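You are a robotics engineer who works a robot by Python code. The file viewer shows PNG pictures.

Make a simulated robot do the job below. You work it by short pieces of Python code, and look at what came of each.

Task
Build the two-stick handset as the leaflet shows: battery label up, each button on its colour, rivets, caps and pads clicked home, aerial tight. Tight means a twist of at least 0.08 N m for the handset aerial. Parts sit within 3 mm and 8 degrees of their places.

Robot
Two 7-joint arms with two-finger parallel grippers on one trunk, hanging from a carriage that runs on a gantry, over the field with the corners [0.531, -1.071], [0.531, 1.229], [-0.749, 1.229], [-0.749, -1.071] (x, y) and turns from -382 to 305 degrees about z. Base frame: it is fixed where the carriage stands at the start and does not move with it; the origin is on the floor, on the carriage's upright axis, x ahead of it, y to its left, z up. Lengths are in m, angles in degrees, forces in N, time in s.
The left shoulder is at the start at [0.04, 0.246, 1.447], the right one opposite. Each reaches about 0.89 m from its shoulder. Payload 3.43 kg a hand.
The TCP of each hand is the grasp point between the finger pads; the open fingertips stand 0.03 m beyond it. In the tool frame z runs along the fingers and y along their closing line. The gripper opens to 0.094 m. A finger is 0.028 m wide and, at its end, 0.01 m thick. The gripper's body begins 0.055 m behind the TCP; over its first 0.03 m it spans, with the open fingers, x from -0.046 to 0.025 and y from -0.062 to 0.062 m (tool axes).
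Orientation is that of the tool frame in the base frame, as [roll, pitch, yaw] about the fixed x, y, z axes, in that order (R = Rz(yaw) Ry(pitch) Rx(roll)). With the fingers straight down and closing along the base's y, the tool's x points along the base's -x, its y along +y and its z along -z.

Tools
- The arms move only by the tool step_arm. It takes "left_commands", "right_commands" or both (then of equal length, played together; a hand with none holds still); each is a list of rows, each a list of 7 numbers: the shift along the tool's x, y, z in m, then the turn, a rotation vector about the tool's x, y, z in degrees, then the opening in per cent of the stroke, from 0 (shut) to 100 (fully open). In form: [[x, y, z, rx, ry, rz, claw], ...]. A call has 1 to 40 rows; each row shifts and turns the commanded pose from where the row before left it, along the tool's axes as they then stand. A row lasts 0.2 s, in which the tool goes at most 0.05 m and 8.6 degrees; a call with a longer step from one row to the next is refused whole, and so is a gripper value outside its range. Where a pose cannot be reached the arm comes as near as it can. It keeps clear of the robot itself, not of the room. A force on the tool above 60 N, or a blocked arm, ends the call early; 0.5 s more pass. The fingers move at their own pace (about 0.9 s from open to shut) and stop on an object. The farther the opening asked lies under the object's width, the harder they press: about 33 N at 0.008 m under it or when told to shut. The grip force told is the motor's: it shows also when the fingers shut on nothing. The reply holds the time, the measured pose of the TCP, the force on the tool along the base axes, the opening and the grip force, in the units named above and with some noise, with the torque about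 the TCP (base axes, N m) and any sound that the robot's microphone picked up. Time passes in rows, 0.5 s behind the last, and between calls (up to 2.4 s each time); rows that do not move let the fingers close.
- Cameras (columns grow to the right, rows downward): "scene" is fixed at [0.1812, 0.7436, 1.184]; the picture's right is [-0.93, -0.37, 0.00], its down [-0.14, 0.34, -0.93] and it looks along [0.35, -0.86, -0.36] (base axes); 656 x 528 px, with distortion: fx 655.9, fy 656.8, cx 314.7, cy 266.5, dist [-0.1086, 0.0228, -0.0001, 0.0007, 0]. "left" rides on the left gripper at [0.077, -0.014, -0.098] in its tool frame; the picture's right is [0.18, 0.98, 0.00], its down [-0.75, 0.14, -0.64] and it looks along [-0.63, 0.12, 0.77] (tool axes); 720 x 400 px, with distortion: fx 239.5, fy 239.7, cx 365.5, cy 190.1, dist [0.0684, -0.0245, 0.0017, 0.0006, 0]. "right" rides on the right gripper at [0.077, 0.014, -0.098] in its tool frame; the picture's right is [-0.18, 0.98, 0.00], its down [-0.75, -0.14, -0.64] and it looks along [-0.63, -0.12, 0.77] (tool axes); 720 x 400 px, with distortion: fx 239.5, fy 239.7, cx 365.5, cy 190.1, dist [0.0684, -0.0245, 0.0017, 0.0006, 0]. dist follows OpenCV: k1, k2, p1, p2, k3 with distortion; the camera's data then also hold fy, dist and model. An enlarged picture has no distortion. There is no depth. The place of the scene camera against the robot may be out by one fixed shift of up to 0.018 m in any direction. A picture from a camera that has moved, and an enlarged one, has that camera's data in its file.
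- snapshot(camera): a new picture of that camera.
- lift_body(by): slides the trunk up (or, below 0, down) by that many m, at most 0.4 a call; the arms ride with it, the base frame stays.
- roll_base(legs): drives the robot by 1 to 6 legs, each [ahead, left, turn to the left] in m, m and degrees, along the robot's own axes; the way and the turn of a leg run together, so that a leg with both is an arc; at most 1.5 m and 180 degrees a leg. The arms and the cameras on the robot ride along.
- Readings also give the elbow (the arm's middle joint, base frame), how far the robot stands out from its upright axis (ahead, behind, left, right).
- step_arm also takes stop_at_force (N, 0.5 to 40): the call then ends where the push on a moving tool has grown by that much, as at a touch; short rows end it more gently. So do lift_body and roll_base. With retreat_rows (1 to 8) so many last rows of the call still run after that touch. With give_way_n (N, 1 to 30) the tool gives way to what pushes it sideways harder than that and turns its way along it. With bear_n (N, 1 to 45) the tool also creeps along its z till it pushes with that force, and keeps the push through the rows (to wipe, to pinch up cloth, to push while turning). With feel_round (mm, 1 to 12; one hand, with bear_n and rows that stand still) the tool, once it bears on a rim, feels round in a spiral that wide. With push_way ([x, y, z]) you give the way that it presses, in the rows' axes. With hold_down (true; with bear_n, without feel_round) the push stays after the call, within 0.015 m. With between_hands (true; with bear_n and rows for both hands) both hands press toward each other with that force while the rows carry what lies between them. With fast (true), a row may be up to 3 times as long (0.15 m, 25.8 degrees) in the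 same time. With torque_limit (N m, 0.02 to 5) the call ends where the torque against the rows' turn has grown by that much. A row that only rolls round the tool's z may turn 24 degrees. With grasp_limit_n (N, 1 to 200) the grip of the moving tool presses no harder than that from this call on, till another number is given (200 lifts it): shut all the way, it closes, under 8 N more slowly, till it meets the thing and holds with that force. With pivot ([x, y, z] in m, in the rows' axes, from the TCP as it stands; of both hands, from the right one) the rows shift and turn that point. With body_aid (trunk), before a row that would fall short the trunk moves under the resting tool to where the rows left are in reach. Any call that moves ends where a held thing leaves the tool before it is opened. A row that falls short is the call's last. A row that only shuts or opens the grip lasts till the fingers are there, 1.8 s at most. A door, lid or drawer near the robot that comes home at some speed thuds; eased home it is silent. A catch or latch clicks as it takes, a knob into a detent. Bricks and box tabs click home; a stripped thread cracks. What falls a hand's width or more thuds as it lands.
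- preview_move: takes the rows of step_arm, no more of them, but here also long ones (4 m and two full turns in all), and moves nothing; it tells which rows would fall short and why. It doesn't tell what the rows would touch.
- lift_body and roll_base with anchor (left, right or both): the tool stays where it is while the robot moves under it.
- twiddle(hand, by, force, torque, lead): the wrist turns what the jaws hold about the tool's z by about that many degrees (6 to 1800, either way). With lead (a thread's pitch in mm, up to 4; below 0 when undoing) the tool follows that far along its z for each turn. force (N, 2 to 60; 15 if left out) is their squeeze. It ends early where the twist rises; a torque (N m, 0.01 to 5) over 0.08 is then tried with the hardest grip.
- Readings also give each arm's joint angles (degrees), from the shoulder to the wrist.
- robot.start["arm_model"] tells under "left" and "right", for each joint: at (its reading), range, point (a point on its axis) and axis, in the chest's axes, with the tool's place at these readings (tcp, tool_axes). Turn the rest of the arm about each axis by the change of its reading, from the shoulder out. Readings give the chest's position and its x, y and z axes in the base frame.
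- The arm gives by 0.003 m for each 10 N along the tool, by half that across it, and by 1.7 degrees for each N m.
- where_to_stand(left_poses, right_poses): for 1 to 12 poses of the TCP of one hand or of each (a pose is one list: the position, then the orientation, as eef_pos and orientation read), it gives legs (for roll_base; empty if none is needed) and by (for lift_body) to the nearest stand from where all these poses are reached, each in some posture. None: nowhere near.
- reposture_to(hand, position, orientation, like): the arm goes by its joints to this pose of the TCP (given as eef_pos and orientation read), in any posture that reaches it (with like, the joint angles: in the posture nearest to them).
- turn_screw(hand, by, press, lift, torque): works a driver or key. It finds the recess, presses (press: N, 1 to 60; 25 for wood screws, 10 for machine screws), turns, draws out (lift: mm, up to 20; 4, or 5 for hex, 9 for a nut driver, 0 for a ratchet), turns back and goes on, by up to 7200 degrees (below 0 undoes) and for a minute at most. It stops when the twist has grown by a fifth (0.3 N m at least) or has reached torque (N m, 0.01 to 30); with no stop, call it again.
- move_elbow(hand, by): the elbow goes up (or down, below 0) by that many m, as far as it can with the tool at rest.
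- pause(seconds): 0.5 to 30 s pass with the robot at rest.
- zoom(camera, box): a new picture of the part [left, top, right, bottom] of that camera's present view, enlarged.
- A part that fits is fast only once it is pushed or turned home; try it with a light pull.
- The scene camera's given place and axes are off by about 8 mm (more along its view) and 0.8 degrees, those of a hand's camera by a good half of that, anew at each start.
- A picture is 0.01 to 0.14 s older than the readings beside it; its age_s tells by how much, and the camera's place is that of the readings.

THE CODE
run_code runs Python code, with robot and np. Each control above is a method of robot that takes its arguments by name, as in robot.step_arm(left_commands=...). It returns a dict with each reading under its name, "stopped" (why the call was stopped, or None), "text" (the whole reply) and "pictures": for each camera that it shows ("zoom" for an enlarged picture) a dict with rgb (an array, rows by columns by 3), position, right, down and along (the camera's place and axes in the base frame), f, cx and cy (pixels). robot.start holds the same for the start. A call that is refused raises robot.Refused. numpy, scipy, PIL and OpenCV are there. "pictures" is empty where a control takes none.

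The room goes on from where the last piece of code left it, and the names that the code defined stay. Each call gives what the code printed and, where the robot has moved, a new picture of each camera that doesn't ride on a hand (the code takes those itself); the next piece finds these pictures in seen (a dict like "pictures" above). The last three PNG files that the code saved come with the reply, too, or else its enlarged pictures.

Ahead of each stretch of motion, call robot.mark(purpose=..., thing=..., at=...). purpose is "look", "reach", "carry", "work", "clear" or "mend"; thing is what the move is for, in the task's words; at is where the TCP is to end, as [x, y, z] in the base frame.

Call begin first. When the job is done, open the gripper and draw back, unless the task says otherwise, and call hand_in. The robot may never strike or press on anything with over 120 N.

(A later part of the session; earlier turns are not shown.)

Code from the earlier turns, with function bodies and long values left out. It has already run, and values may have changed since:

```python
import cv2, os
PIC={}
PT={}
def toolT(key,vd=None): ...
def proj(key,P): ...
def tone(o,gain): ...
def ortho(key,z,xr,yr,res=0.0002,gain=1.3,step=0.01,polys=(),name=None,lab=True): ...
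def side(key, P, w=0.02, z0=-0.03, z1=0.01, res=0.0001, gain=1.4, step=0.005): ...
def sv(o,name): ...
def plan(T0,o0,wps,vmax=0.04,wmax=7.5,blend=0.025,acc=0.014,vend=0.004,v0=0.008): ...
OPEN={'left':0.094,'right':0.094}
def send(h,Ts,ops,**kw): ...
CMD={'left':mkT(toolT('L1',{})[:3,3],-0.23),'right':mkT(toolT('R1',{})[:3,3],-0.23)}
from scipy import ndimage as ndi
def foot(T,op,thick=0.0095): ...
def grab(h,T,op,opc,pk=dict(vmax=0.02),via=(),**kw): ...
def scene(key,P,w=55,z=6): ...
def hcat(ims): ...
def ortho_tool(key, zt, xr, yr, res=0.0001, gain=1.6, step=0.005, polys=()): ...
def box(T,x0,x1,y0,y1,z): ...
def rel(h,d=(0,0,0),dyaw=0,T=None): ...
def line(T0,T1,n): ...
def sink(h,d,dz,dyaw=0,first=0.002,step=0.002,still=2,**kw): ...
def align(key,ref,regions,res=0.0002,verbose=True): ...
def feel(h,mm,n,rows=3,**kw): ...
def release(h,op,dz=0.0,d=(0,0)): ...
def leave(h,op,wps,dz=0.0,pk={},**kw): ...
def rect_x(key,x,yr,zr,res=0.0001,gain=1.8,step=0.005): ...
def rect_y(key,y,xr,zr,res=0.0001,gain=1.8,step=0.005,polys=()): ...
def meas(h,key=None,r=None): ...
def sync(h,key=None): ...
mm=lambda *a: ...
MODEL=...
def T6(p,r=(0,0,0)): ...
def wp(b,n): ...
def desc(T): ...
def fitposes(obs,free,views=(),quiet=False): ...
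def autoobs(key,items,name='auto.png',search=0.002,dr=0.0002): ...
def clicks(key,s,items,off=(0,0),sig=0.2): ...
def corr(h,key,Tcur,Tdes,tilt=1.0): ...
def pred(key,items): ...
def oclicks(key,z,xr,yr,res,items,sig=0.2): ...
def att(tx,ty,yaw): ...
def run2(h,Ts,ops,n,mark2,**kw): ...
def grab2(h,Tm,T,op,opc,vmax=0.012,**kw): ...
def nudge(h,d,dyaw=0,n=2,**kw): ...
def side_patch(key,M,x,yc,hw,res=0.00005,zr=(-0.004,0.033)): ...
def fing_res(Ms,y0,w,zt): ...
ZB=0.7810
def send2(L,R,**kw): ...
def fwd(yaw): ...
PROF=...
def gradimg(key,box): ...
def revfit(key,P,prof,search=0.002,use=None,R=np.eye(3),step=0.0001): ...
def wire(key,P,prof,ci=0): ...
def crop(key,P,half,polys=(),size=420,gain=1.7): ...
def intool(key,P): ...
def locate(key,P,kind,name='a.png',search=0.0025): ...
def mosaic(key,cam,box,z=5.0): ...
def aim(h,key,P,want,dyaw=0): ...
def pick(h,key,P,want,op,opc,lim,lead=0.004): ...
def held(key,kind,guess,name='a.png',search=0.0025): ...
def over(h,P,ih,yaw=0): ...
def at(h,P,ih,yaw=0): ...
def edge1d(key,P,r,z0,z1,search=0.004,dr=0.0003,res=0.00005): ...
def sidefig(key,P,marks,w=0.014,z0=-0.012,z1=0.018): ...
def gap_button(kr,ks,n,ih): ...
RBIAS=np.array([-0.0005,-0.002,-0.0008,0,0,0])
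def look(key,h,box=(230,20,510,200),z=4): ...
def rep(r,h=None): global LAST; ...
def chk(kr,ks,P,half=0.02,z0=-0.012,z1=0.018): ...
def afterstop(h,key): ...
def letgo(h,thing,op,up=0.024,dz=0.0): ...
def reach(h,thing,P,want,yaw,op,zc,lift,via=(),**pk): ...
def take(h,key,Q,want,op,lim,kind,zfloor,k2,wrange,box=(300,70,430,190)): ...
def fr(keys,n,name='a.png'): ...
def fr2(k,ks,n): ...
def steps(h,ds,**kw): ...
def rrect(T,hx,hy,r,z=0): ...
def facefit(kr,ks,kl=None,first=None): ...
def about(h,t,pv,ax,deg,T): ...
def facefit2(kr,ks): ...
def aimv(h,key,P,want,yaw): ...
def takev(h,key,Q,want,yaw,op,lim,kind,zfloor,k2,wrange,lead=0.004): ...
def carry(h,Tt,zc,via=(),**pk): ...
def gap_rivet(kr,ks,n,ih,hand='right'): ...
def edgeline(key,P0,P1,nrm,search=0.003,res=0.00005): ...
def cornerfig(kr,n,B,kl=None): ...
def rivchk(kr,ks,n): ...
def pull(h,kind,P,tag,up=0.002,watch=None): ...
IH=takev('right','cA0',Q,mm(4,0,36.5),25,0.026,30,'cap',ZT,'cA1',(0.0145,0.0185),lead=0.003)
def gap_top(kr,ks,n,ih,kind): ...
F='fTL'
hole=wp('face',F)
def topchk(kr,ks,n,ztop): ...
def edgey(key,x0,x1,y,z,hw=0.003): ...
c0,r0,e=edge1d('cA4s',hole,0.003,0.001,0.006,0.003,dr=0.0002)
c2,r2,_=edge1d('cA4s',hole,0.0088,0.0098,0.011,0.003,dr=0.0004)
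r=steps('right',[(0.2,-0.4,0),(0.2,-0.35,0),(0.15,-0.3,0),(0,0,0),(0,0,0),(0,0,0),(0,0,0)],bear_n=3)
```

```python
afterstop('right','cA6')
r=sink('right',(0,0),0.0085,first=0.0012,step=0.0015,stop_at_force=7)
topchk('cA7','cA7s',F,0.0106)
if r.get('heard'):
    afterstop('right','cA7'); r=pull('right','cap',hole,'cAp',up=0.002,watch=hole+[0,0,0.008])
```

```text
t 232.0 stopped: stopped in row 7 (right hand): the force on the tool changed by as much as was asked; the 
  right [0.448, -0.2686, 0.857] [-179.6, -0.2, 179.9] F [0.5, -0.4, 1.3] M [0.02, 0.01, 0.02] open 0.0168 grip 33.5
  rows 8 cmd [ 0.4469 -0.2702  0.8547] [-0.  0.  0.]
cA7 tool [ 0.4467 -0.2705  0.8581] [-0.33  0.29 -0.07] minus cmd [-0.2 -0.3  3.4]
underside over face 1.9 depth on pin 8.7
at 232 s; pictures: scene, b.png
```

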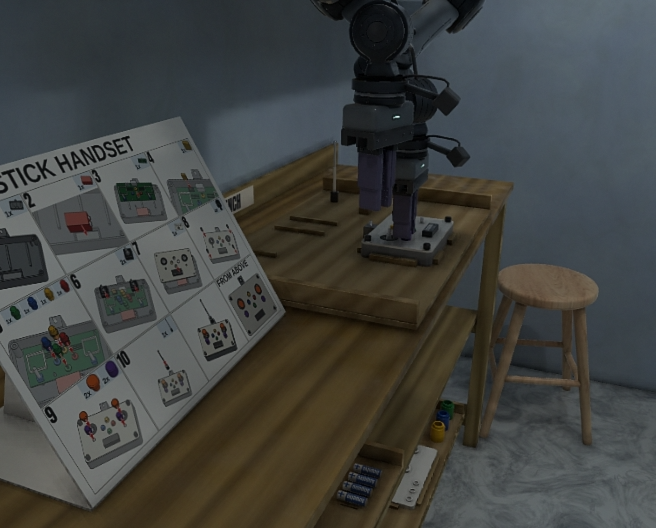

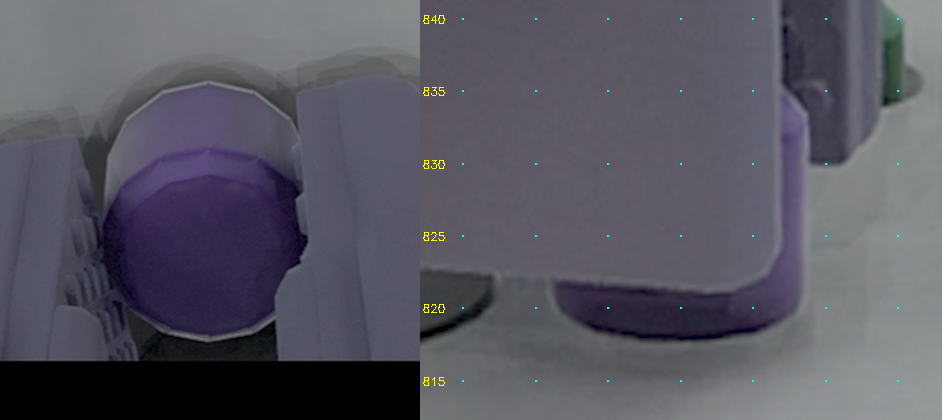

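```python
afterstop('right','cA7')
r=sink('right',(0,0),0.0070,first=0.0014,step=0.0014,stop_at_force=15)
print(r['stopped'])
topchk('cA8','cA8s',F,0.0106)
if r.get('heard'):
    afterstop('right','cA8'); r=pull('right','cap',hole,'cAp',up=0.002,watch=hole+[0,0,0.008])
```

```text
t 233.8 stopped: stopped in row 6 (right hand): the force on the tool changed by as much as was asked; the 
  right [0.4474, -0.2684, 0.8567] [-179.7, -0.4, -180.0] F [0.0, 0.1, 1.7] M [0.06, 0.02, 0.01] open 0.0168 grip 32.8
  extra {'heard': 'snap'}
  rows 7 cmd [ 0.4469 -0.2702  0.8517] [-0.  0.  0.]
stopped in row 6 (right hand): the force on the tool changed by as much as was asked; the commanded pose now lies on the row's line, as far along as the tool got
cA8 tool [ 0.4459 -0.2701  0.8567] [-0.38  0.35 -0.02] minus cmd [-1.   0.1  5.1]
underside over face 0.9 depth on pin 9.7
t 234.9 stopped: 
  right [0.4469, -0.2684, 0.8579] [-179.6, -0.3, 180.0] F [0.18, -1.03, -1.26] M [-0.01, -0.02, 0.02] open 0.0168 grip 33.5
  rows 5 cmd [ 0.4469 -0.2702  0.8597] [-0.  0.  0.]
at 235 s; pictures: scene, b.png, a.png
```

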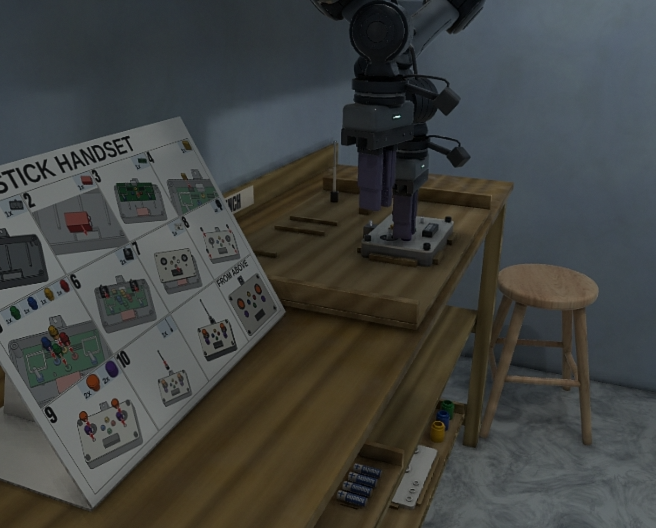

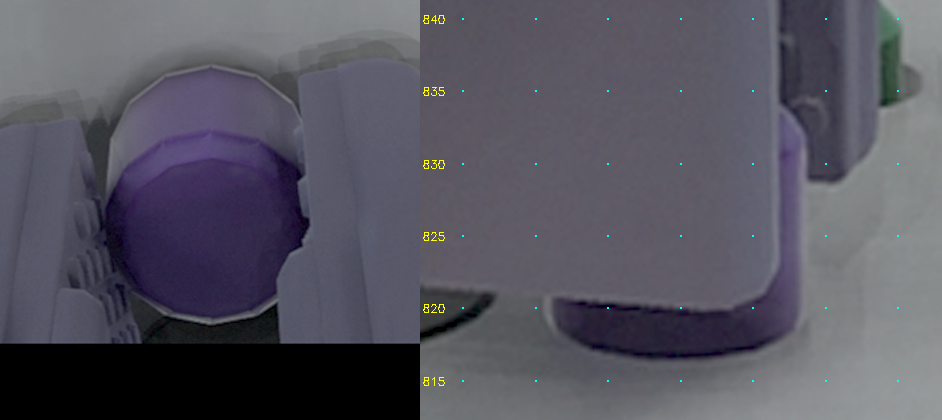

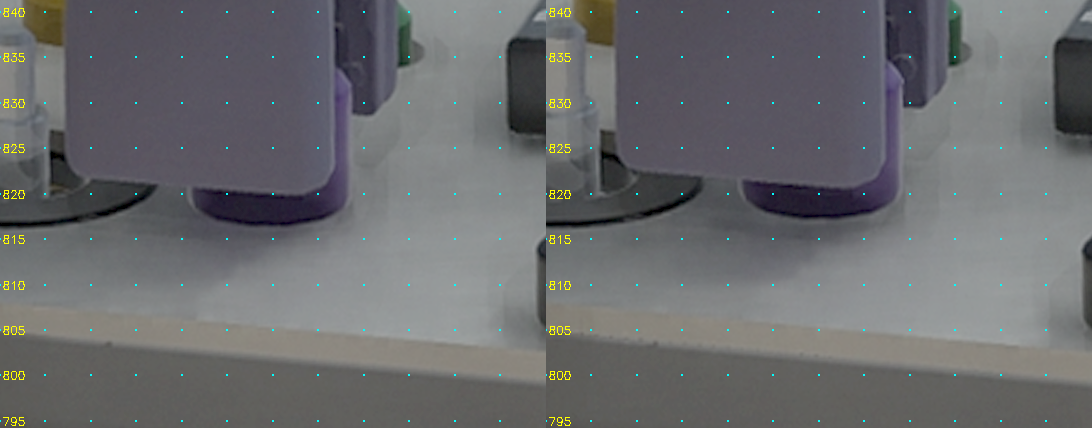

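```python
r=pull('right','cap',hole,'cAq',up=0.0016,watch=hole+[0,0,0.008])
Wp=hole+[0,0,0.004]
sv(hcat([side(k,Wp,0.024,-0.036,0.014,res=0.00011,gain=1.8) for k in ('cApa','cAqa','cAqb')]),'a.png')
```

```text
t 236.0 stopped: 
  right [0.447, -0.2681, 0.8586] [-179.8, -0.3, 180.0] F [0.12, -0.28, -3.62] M [0.11, 0.01, -0.02] open 0.0168 grip 33.3
  rows 5 cmd [ 0.4469 -0.2702  0.8613] [-0.  0.  0.]
at 236 s; pictures: scene, a.png
```

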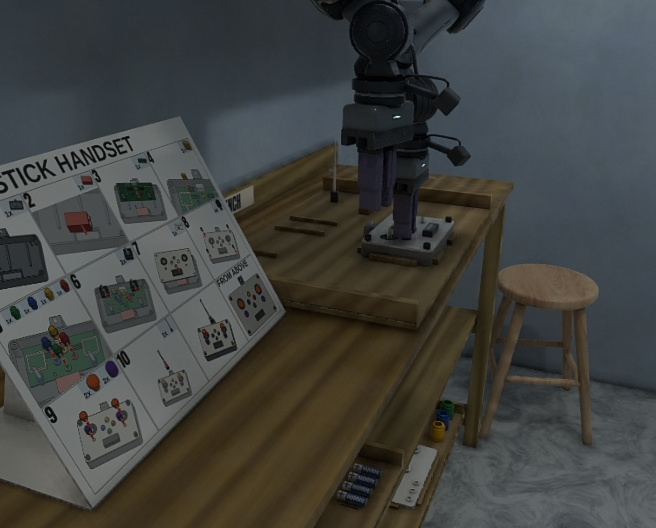

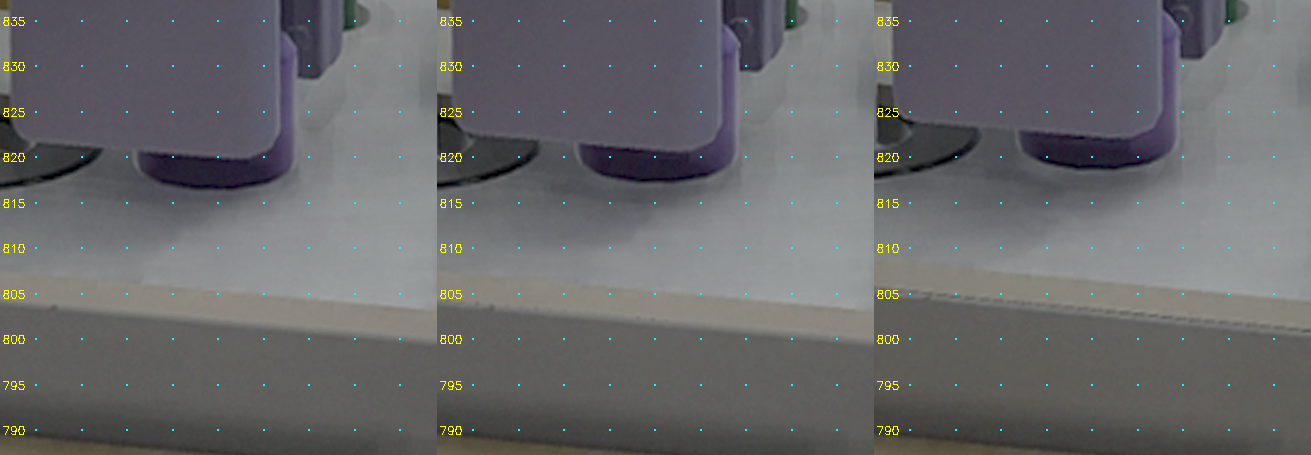

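```python
c=CMD['right'][:3,3]; robot.mark(purpose='clear',thing='cap',at=[round(float(v),4) for v in c+[0,0,0.018]])
Ts=[rel('right',[0,0,-0.0016]),rel('right',[0,0,-0.003]),rel('right',[0,0,-0.003])]; ops=[0,0,0.026]
T1,o1=plan(Ts[-1],0.026,[(rel('right',[0,0,0.018]),0.026)],v0=0.005,vend=0.012); send('right',Ts+T1,ops+o1)
P=np.r_[PT['capB'][:2],ZB]
reach('right','cap',P+[0,-0.0015,0],mm(4,0,37.0),0,0.026,0.884,0.018)
look('cB0','right',(300,60,430,160),5)
Q=locate('cB0',P,'cap',search=0.004)
scene('cB0s',[0.46,-0.3225,0.825],w=60); sv(tone(PIC['cB0s']['rgb'],1.7),'b.png')
```

```text
t 237.8 stopped: 
  right [0.4469, -0.2674, 0.8786] [-179.8, -0.3, 180.0] F [-1.0, -0.2, -0.9] M [0.0, -0.02, 0.04] open 0.0258 grip 0.0
  rows 6 cmd [ 0.4469 -0.2702  0.8793] [-0.  0.  0.]
t 241.3 stopped: 
  right [0.5225, -0.6538, 0.8363] [-179.7, -0.3, 180.0] F [0.0, 0.1, -0.5] M [0.01, 0.02, -0.01] open 0.0258 grip 0.0
  rows 15 cmd [ 0.5209 -0.6562  0.836 ] [-0.  0.  0.]
cB0 tool [ 0.5219 -0.6552  0.8367] [-0.34  0.35  0.02] minus cmd [1.  1.  0.7]
found [ 0.5175 -0.6563  0.781 ] shift [0.3 0.4 0. ] in tool [ 4.04 -0.79 55.75]
at 241 s; pictures: scene, a.png, b.png
```

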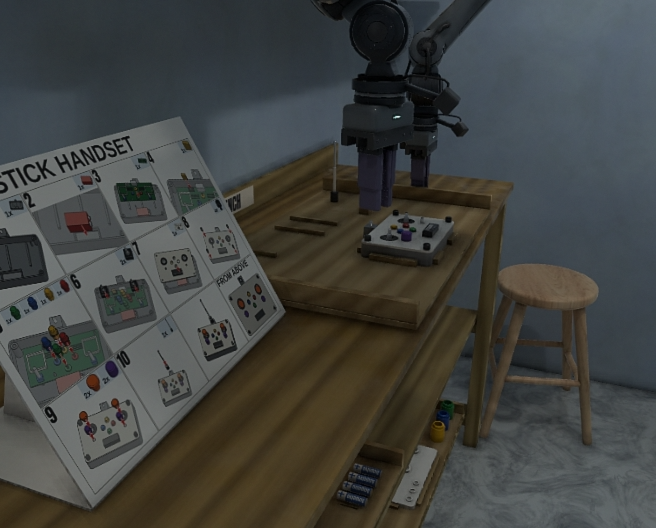

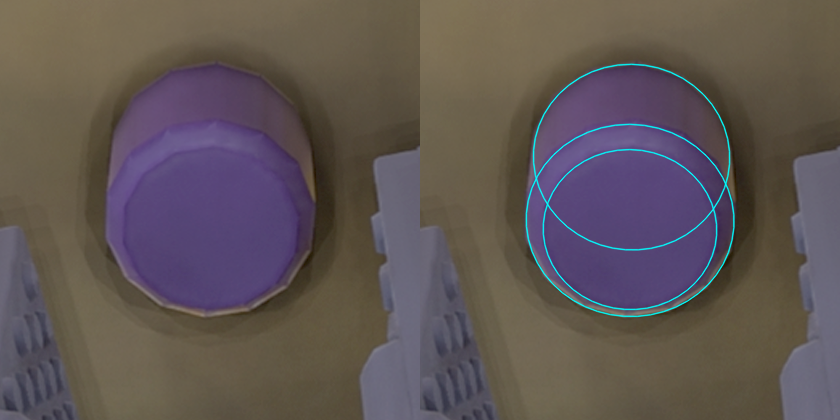

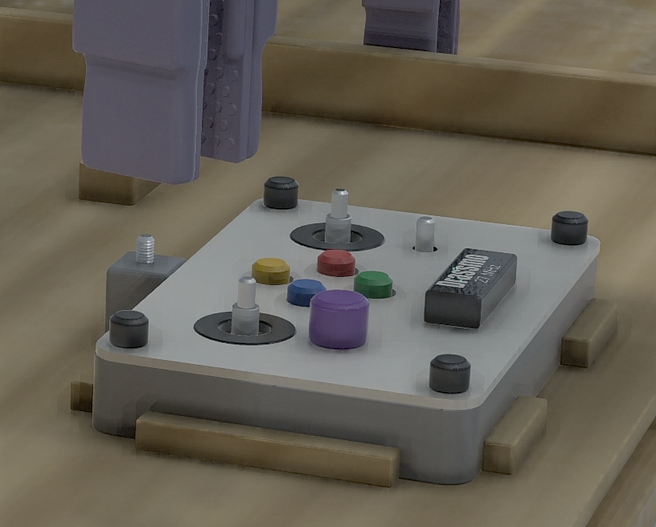

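```python
IH=takev('right','cB0',Q,mm(4,0,36.8),0,0.026,30,'cap',ZB,'cB1',(0.0145,0.0185),lead=0.003)
print(IH)
assert 0.034<IH[2]<0.0395
F='fTR'; hole=wp('face',F)
robot.mark(purpose='carry',thing='cap',at=at('right',hole+[0,0,0.001],IH))
carry('right',over('right',hole+[0.0,-0.0015,0.0106+0.0045],IH),0.884)
look('cB2','right',(300,50,430,160),5); scene('cB2s',hole+[0,0,0.01],w=55)
g=gap_top('cB2','cB2s',F,IH,'cap')
```

```text
move [ -0.38  -1.12 -18.91]
t 242.9 stopped: 
  right [0.5213, -0.655, 0.817] [-179.7, -0.3, 180.0] F [-0.06, -0.14, 0.28] M [0.03, -0.04, 0.0] open 0.0167 grip 33.4
  rows 6 cmd [ 0.5205 -0.6573  0.8171] [-0.  0.  0.]
cB1 tool [ 0.5213 -0.6561  0.8187] [-0.18  0.25 -0.  ] minus cmd [0.7 1.2 1.6]
found [ 0.5171 -0.6563  0.7815] shift [ 0.  -0.1  0. ] in tool [ 4.   -0.1  37.23]
[ 0.004  -0.0001  0.0372]
t 245.8 stopped: 
  right [0.4462, -0.3707, 0.8698] [-179.7, -0.3, 180.0] F [1.5, 0.2, 0.3] M [0.0, 0.0, -0.01] open 0.0163 grip 32.7
  rows 13 cmd [ 0.4464 -0.3739  0.8716] [-0.  0.  0.]
cB2 tool [ 0.4469 -0.3731  0.8699] [-0.25  0.34 -0.05] minus cmd [ 0.5  0.8 -1.7]
hand: dx -0.32 dy -1.65 height 2.8; scene dx 0.11 / 0.14 (pin 0.40, part 0.12 / 0.15 r8.65)
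at 246 s; pictures: scene, h.png, a.png
```

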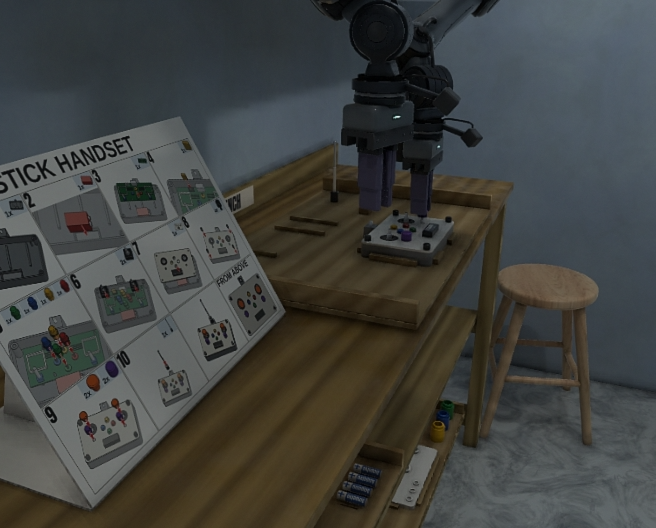

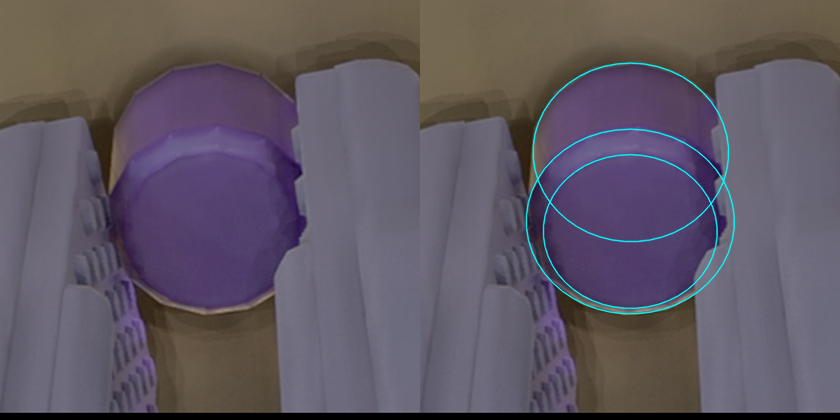

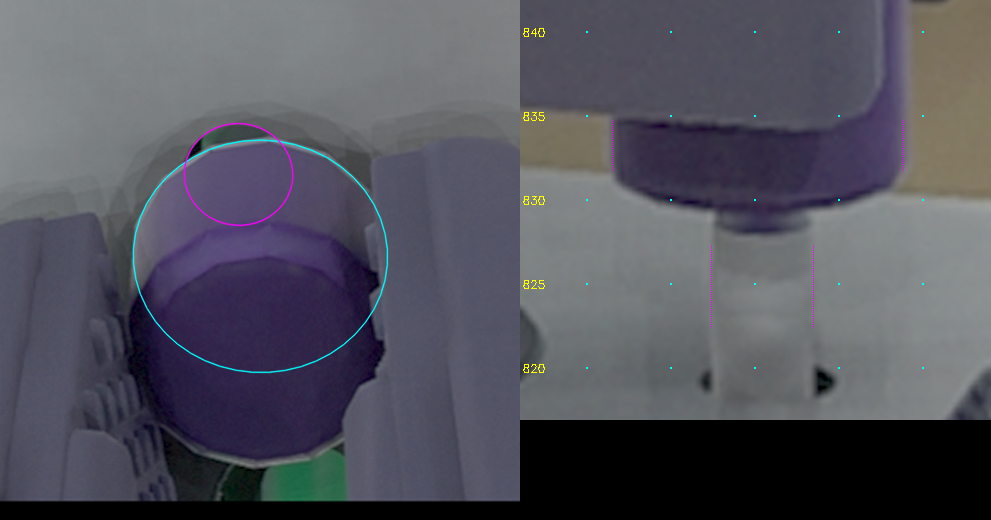

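```python
def ygap(key,n,kind,ih):
    look(key,'right',(230,0,520,200),4); T=toolT(key); H=wp('face',n); s=np.sign(MODEL['face'][n][1])
    ey=np.median([edgey(key,a,a+0.008,H[1]+s*0.0379,0.8193,0.003) for a in H[0]+np.array([-0.022,-0.014,-0.006])])
    B=T[:3,:3]@ih+T[:3,3]; B=revfit(key,B,PROF[kind],0.001); dy=ey-s*0.03787-B[1]
    print('edge',round(ey,5),'dy to hole centre',round(dy*1e3,2)); return dy,B
dy,B=ygap('cB2w',F,'cap',IH)
sv(hcat([crop('cB2w',B,0.05,wire('cB2w',B,PROF['cap']),size=800)]),'a.png')
```

```text
cB2w tool [ 0.4469 -0.3731  0.8699] [-0.25  0.34 -0.05] minus cmd [ 0.5  0.8 -1.7]
edge -0.4131 dy to hole centre -1.98
at 246 s; pictures: a.png
```

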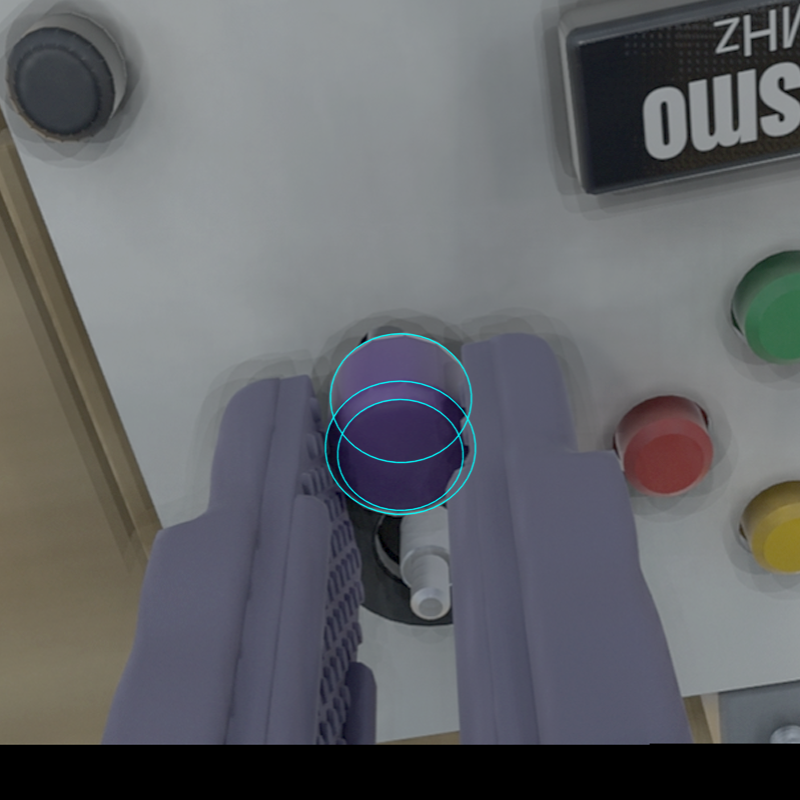

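```python
nudge('right',[0.0002,-0.0019,0.0002])
look('cB3','right',(300,50,430,160),5); scene('cB3s',hole+[0,0,0.01],w=55)
g=gap_top('cB3','cB3s',F,IH,'cap'); dy,B=ygap('cB3w',F,'cap',IH)
```

```text
t 246.5 stopped: 
  right [0.4459, -0.3739, 0.8704] [-179.7, -0.3, 180.0] F [-0.5, -0.2, 0.2] M [-0.01, -0.01, -0.01] open 0.0163 grip 32.5
  rows 3 cmd [ 0.4466 -0.3758  0.8718] [-0.  0.  0.]
cB3 tool [ 0.4454 -0.3737  0.8712] [-0.3   0.25 -0.02] minus cmd [-1.2  2.1 -0.6]
hand: dx 0.56 dy 1.54 height 4.1; scene dx 0.51 / 0.40 (pin 0.15, part 1.01 / 0.90 r8.55)
cB3w tool [ 0.4454 -0.3737  0.8712] [-0.3   0.25 -0.02] minus cmd [-1.2  2.1 -0.6]
edge -0.4111 dy to hole centre 0.61
at 247 s; pictures: scene, a.png
```

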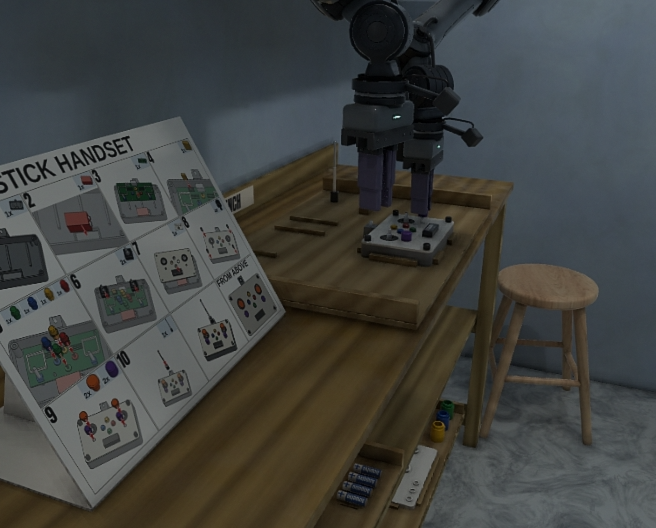

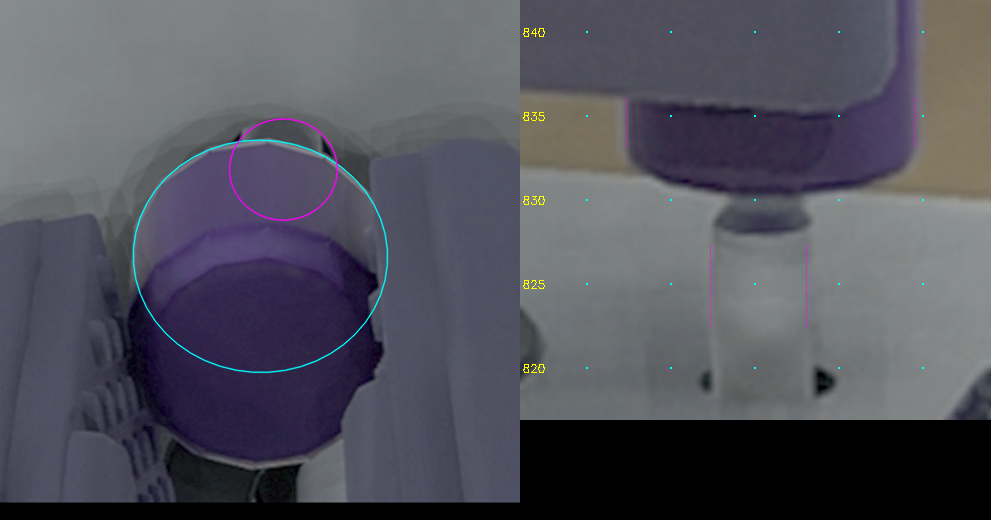

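```python
nudge('right',[0.0002,0.0007,0.0])
look('cB4','right',(300,50,430,160),5); scene('cB4s',hole+[0,0,0.01],w=55)
g=gap_top('cB4','cB4s',F,IH,'cap')
```

```text
t 247.3 stopped: 
  right [0.4467, -0.3709, 0.8691] [-179.7, -0.3, 180.0] F [-0.2, 0.6, -0.8] M [-0.01, -0.02, 0.01] open 0.0163 grip 32.9
  rows 3 cmd [ 0.4468 -0.3751  0.8718] [-0.  0.  0.]
cB4 tool [ 0.4473 -0.373   0.8711] [-0.24  0.37 -0.05] minus cmd [ 0.5  2.1 -0.8]
hand: dx -0.05 dy -0.77 height 4.0; scene dx -0.03 / -0.12 (pin 0.35, part 0.14 / 0.05 r8.60)
at 247 s; pictures: scene, a.png
```

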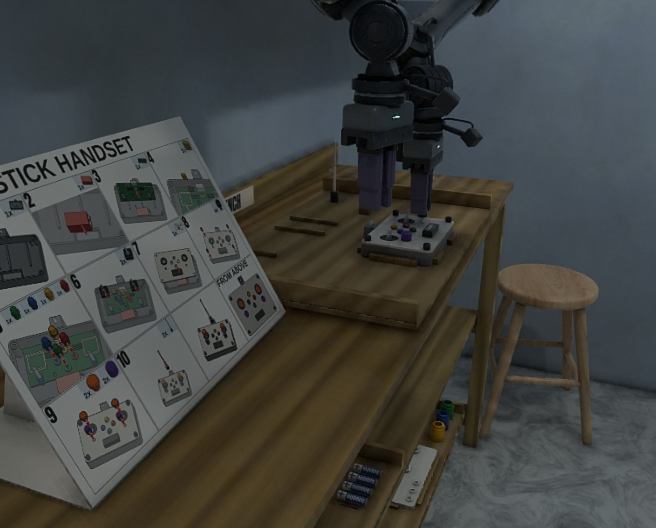

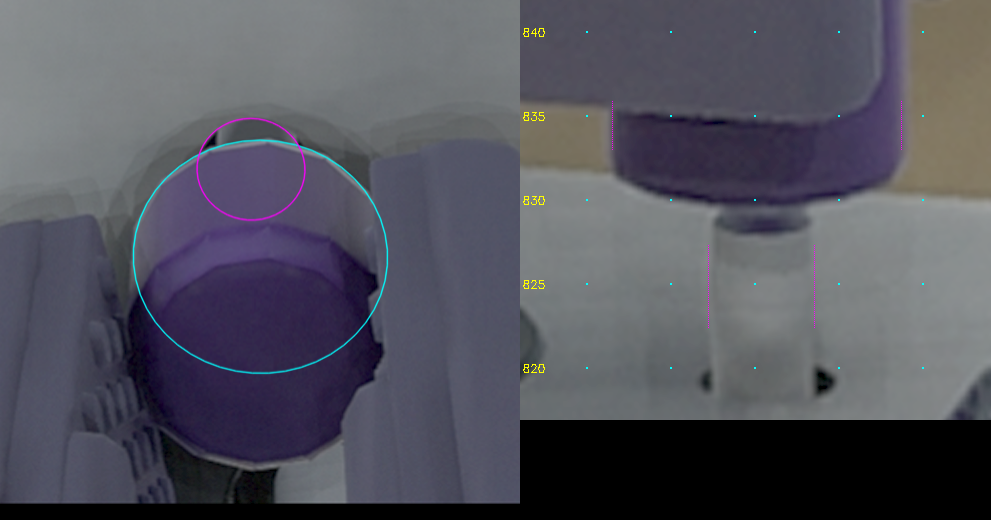

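```python
robot.mark(purpose='work',thing='cap',at=at('right',hole+[0,0,0.001],IH))
r=sink('right',(0,0),0.0200,first=0.0012,step=0.0017,stop_at_force=14)
topchk('cB7','cB7s',F,0.0106)
if r.get('heard'):
    afterstop('right','cB7'); r=pull('right','cap',hole,'cBp',up=0.0032,watch=hole+[0,0,0.008])
```

```text
t 250.3 stopped: stopped in row 13 (right hand): the force on the tool changed by as much as was asked; the
  right [0.4467, -0.373, 0.8566] [-179.9, -0.3, 180.0] F [0.4, 0.6, 1.0] M [0.04, 0.03, 0.05] open 0.0163 grip 33.4
  extra {'heard': 'snap'}
  rows 15 cmd [ 0.4468 -0.3751  0.8518] [-0.  0.  0.]
cB7 tool [ 0.4466 -0.3756  0.8568] [-0.12  0.41  0.1 ] minus cmd [-0.2 -0.5  5. ]
underside over face 0.4 depth on pin 10.2
t 251.4 stopped: 
  right [0.4478, -0.3729, 0.8601] [-179.6, -0.4, 179.9] F [0.05, 0.2, -2.88] M [-0.1, 0.03, 0.0] open 0.0163 grip 33.2
  rows 5 cmd [ 0.4468 -0.3751  0.8609] [-0.  0.  0.]
at 251 s; pictures: scene, b.png, a.png
```

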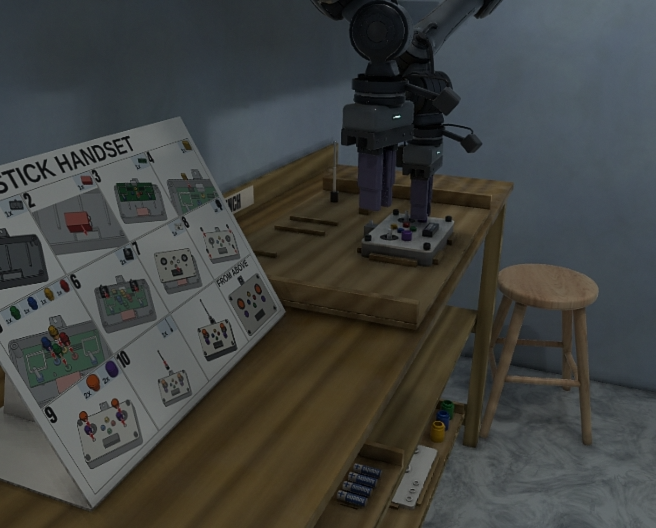

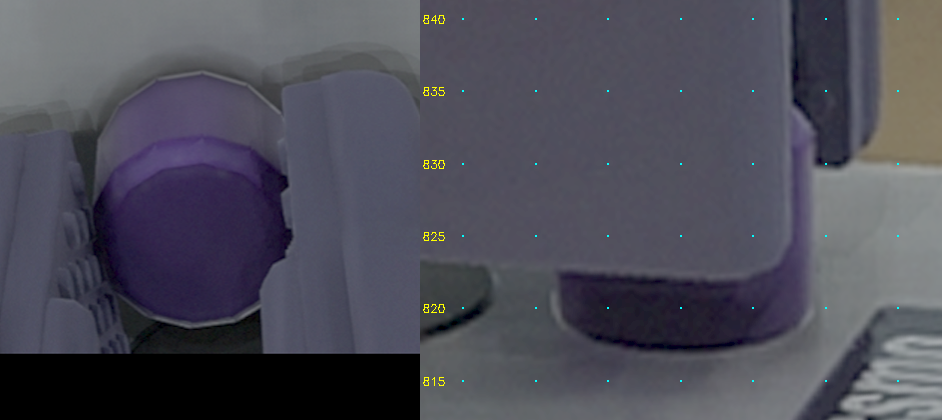

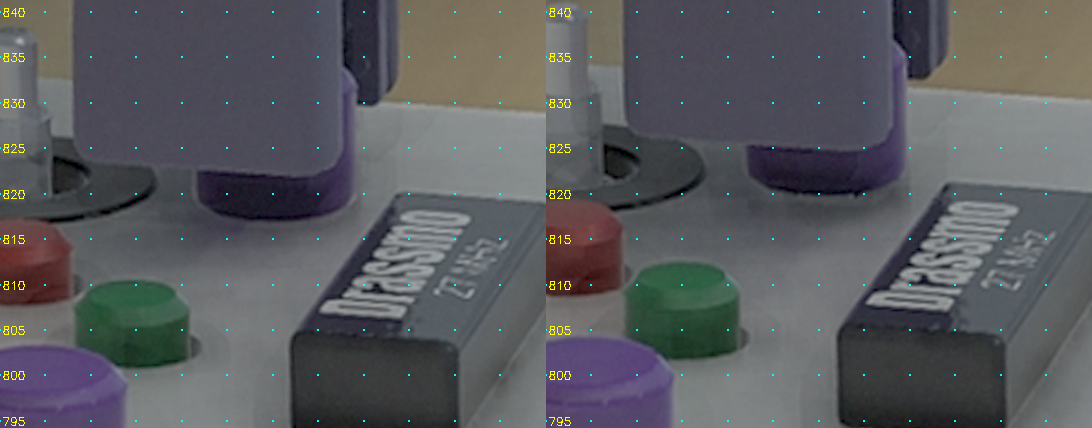

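```python
def setgo(thing,op,dz,up):
    c=CMD['right'][:3,3]; robot.mark(purpose='clear',thing=thing,at=[round(float(v),4) for v in c+[0,0,up]])
    Ts=[rel('right',[0,0,dz*0.55]),rel('right',[0,0,dz]),rel('right',[0,0,dz])]; ops=[OPEN['right'],OPEN['right'],op]
    T1,o1=plan(Ts[-1],op,[(rel('right',[0,0,up]),op)],v0=0.005,vend=0.012); return send('right',Ts+T1,ops+o1)
setgo('cap',0.030,-0.003,0.018)
P=np.r_[PT['padB'][:2],ZB]
reach('right','pad',P+[0,-0.002,0],mm(4,0,40.0),0,0.030,0.886,0.020)
look('pB0','right',(290,50,470,170),5)
Q=locate('pB0',P,'pad',search=0.004)
sv(ortho('pB0',0.8245,(0.60,0.67),(-0.68,-0.595),res=0.00012,step=0.005),'b.png')
```

```text
t 253.4 stopped: 
  right [0.4479, -0.3735, 0.8785] [-179.6, -0.3, 180.0] F [0.2, -0.4, -0.4] M [0.0, 0.0, 0.01] open 0.0305 grip 0.1
  rows 6 cmd [ 0.4468 -0.3751  0.8789] [-0.  0.  0.]
t 256.4 stopped: 
  right [0.6392, -0.6533, 0.8406] [-179.6, -0.3, -179.9] F [-0.5, -0.5, -0.8] M [-0.02, -0.02, 0.02] open 0.0305 grip 0.0
  rows 13 cmd [ 0.6382 -0.6545  0.841 ] [-0.  0.  0.]
pB0 tool [ 0.6379 -0.6562  0.8409] [-0.22  0.39  0.13] minus cmd [-0.4 -1.7 -0.1]
found [ 0.6339 -0.6557  0.781 ] shift [-0.6 -1.2  0. ] in tool [ 3.52  0.71 59.96]
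at 256 s; pictures: scene, a.png, b.png
```

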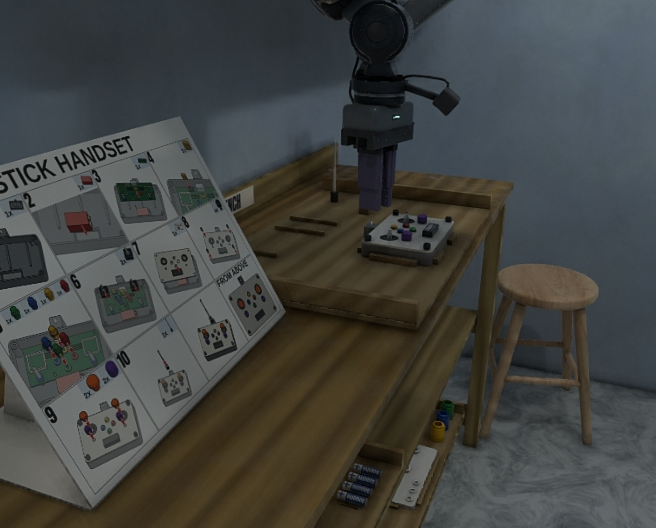

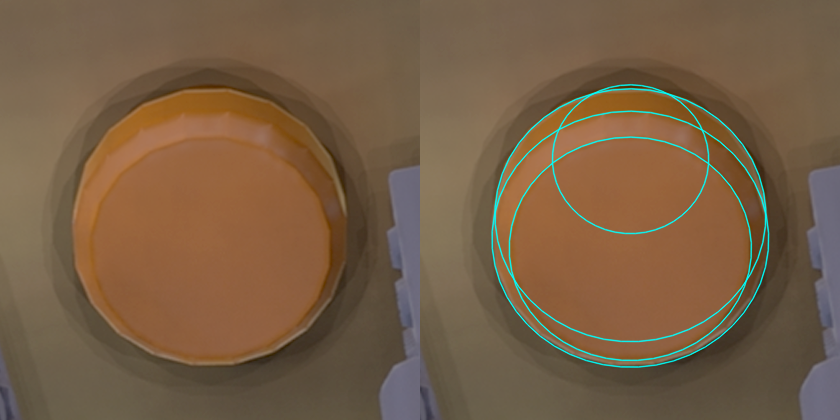

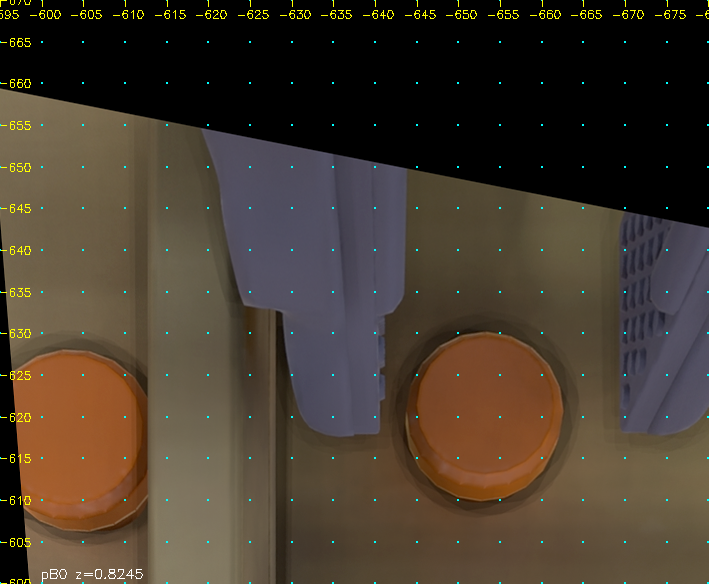

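```python
IH=takev('right','pB0',Q,mm(4,0.5,40.5),0,0.030,30,'pad',ZB,'pB1',(0.0195,0.024),lead=0.003)
print(IH)
assert 0.037<IH[2]<0.043
F='fSL'; hole=wp('face',F)
robot.mark(purpose='carry',thing='pad',at=at('right',hole+[0,0,0.0067],IH))
carry('right',over('right',hole+[0.0,-0.0012,0.0165+0.005],IH),0.895)
look('pB2','right',(290,50,440,170),5); scene('pB2s',hole+[0,0,0.015],w=55)
g=gap_top('pB2','pB2s',F,IH,'pad'); dy,B=ygap('pB2w',F,'pad',IH)
```

```text
move [  0.08  -0.03 -19.44]
t 258.0 stopped: 
  right [0.6398, -0.6533, 0.8233] [-179.6, -0.3, -179.9] F [-0.17, 0.24, 0.23] M [0.0, -0.01, 0.01] open 0.021 grip 33.1
  rows 6 cmd [ 0.6383 -0.6546  0.8216] [-0.  0.  0.]
pB1 tool [ 0.6392 -0.6538  0.823 ] [-0.26  0.3   0.12] minus cmd [0.9 0.8 1.4]
found [ 0.6351 -0.654   0.7807] shift [0.1 0.  0. ] in tool [ 3.9  -0.   42.29]
[ 0.0039 -0.      0.0423]
t 261.9 stopped: 
  right [0.477, -0.2679, 0.8832] [-179.6, -0.3, -179.9] F [0.9, 0.3, -0.2] M [-0.01, -0.03, -0.02] open 0.021 grip 33.4
  rows 17 cmd [ 0.4763 -0.2697  0.8831] [-0.  0.  0.]
pB2 tool [ 0.476  -0.2687  0.8827] [-0.32  0.33  0.09] minus cmd [-0.4  1.  -0.4]
hand: dx -0.29 dy -1.95 height 4.7; scene dx -0.38 / -0.63 (pin 1.20, part 0.29 / 0.05 r6.85)
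pB2w tool [ 0.476  -0.2687  0.8827] [-0.32  0.33  0.09] minus cmd [-0.4  1.  -0.4]
edge -0.23271 dy to hole centre -1.72
at 262 s; pictures: scene, h.png, a.png
```

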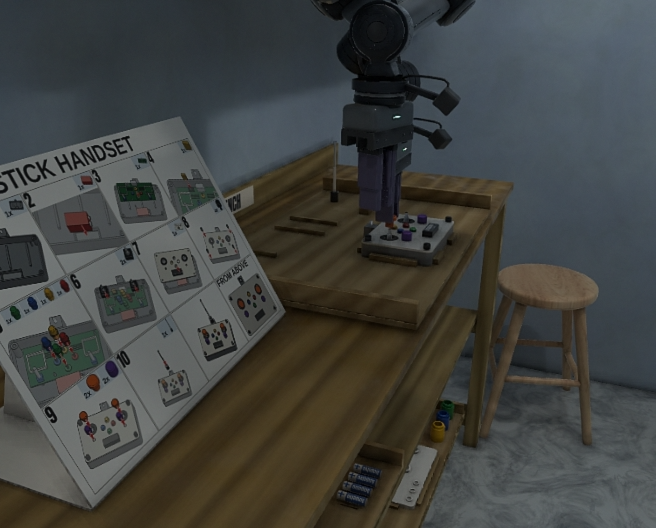

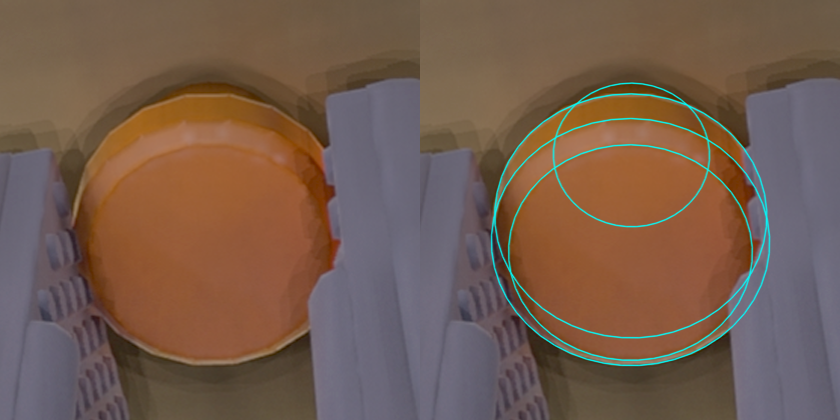

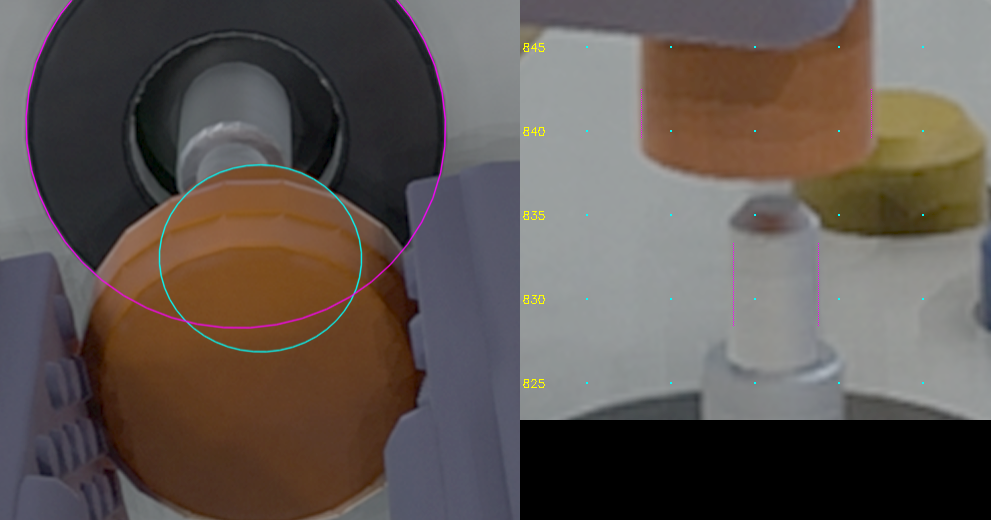

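```python
nudge('right',[-0.0003,-0.0014,-0.0008])
look('pB3','right',(290,50,440,170),5); scene('pB3s',hole+[0,0,0.015],w=55)
g=gap_top('pB3','pB3s',F,IH,'pad')
```

```text
t 262.7 stopped: 
  right [0.4771, -0.2686, 0.8793] [-179.6, -0.3, -179.9] F [-0.4, -0.2, -0.5] M [0.01, 0.04, 0.0] open 0.021 grip 33.2
  rows 3 cmd [ 0.476  -0.2711  0.8823] [-0.  0.  0.]
pB3 tool [ 0.4755 -0.2698  0.8802] [-0.3   0.4   0.07] minus cmd [-0.5  1.3 -2.1]
hand: dx -0.01 dy -0.46 height 2.2; scene dx 0.27 / 0.03 (pin 1.20, part 1.33 / 1.10 r6.80)
at 263 s; pictures: scene, a.png
```

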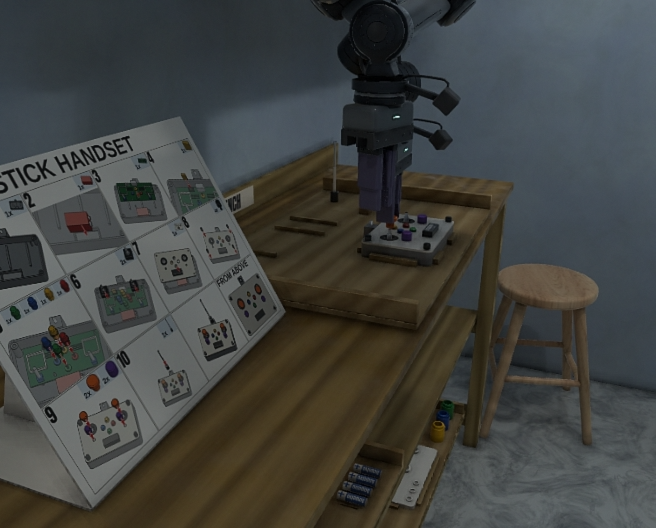

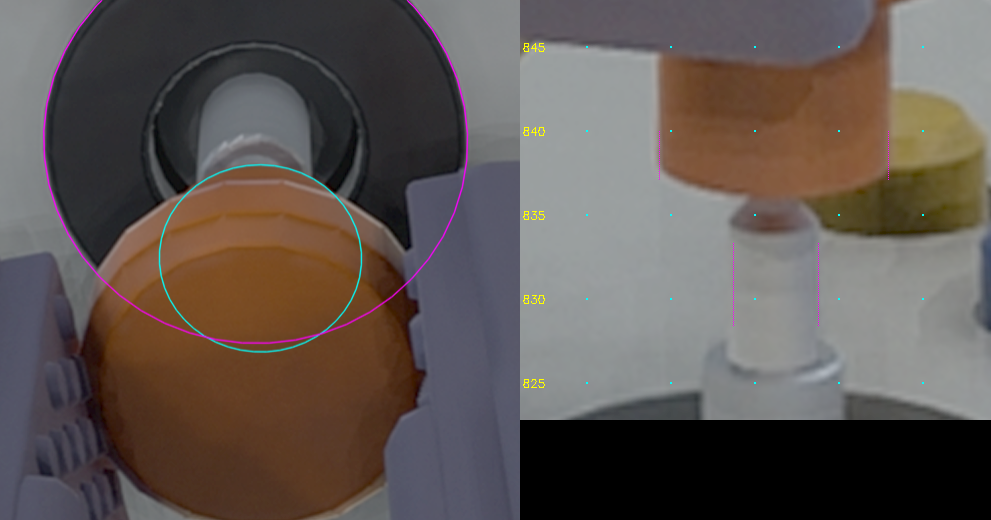

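```python
robot.mark(purpose='work',thing='pad',at=at('right',hole+[0,0,0.0067],IH))
r=sink('right',(0.0001,-0.0003),0.0200,first=0.0008,step=0.0017,stop_at_force=14)
topchk('pB7','pB7s',F,0.0165)
if r.get('heard'):
    afterstop('right','pB7'); r=pull('right','pad',hole,'pBp',up=0.0032,watch=hole+[0,0,0.010])
```

```text
t 265.8 stopped: stopped in row 13 (right hand): the force on the tool changed by as much as was asked; the
  right [0.4762, -0.2699, 0.8685] [-179.6, -0.3, -179.9] F [-1.1, -0.6, 1.6] M [-0.07, 0.01, 0.0] open 0.021 grip 33.2
  extra {'heard': 'snap'}
  rows 15 cmd [ 0.4761 -0.2714  0.8623] [-0.  0.  0.]
pB7 tool [ 0.4761 -0.27    0.8691] [-0.31  0.24  0.09] minus cmd [-0.   1.4  6.9]
underside over face 7.5 depth on pin 9.0
t 266.8 stopped: 
  right [0.4763, -0.2692, 0.8701] [-179.6, -0.3, -179.9] F [0.44, 0.14, -0.86] M [-0.02, -0.01, -0.02] open 0.021 grip 33.5
  rows 5 cmd [ 0.4761 -0.2714  0.8731] [-0.  0.  0.]
at 267 s; pictures: scene, b.png, a.png
```

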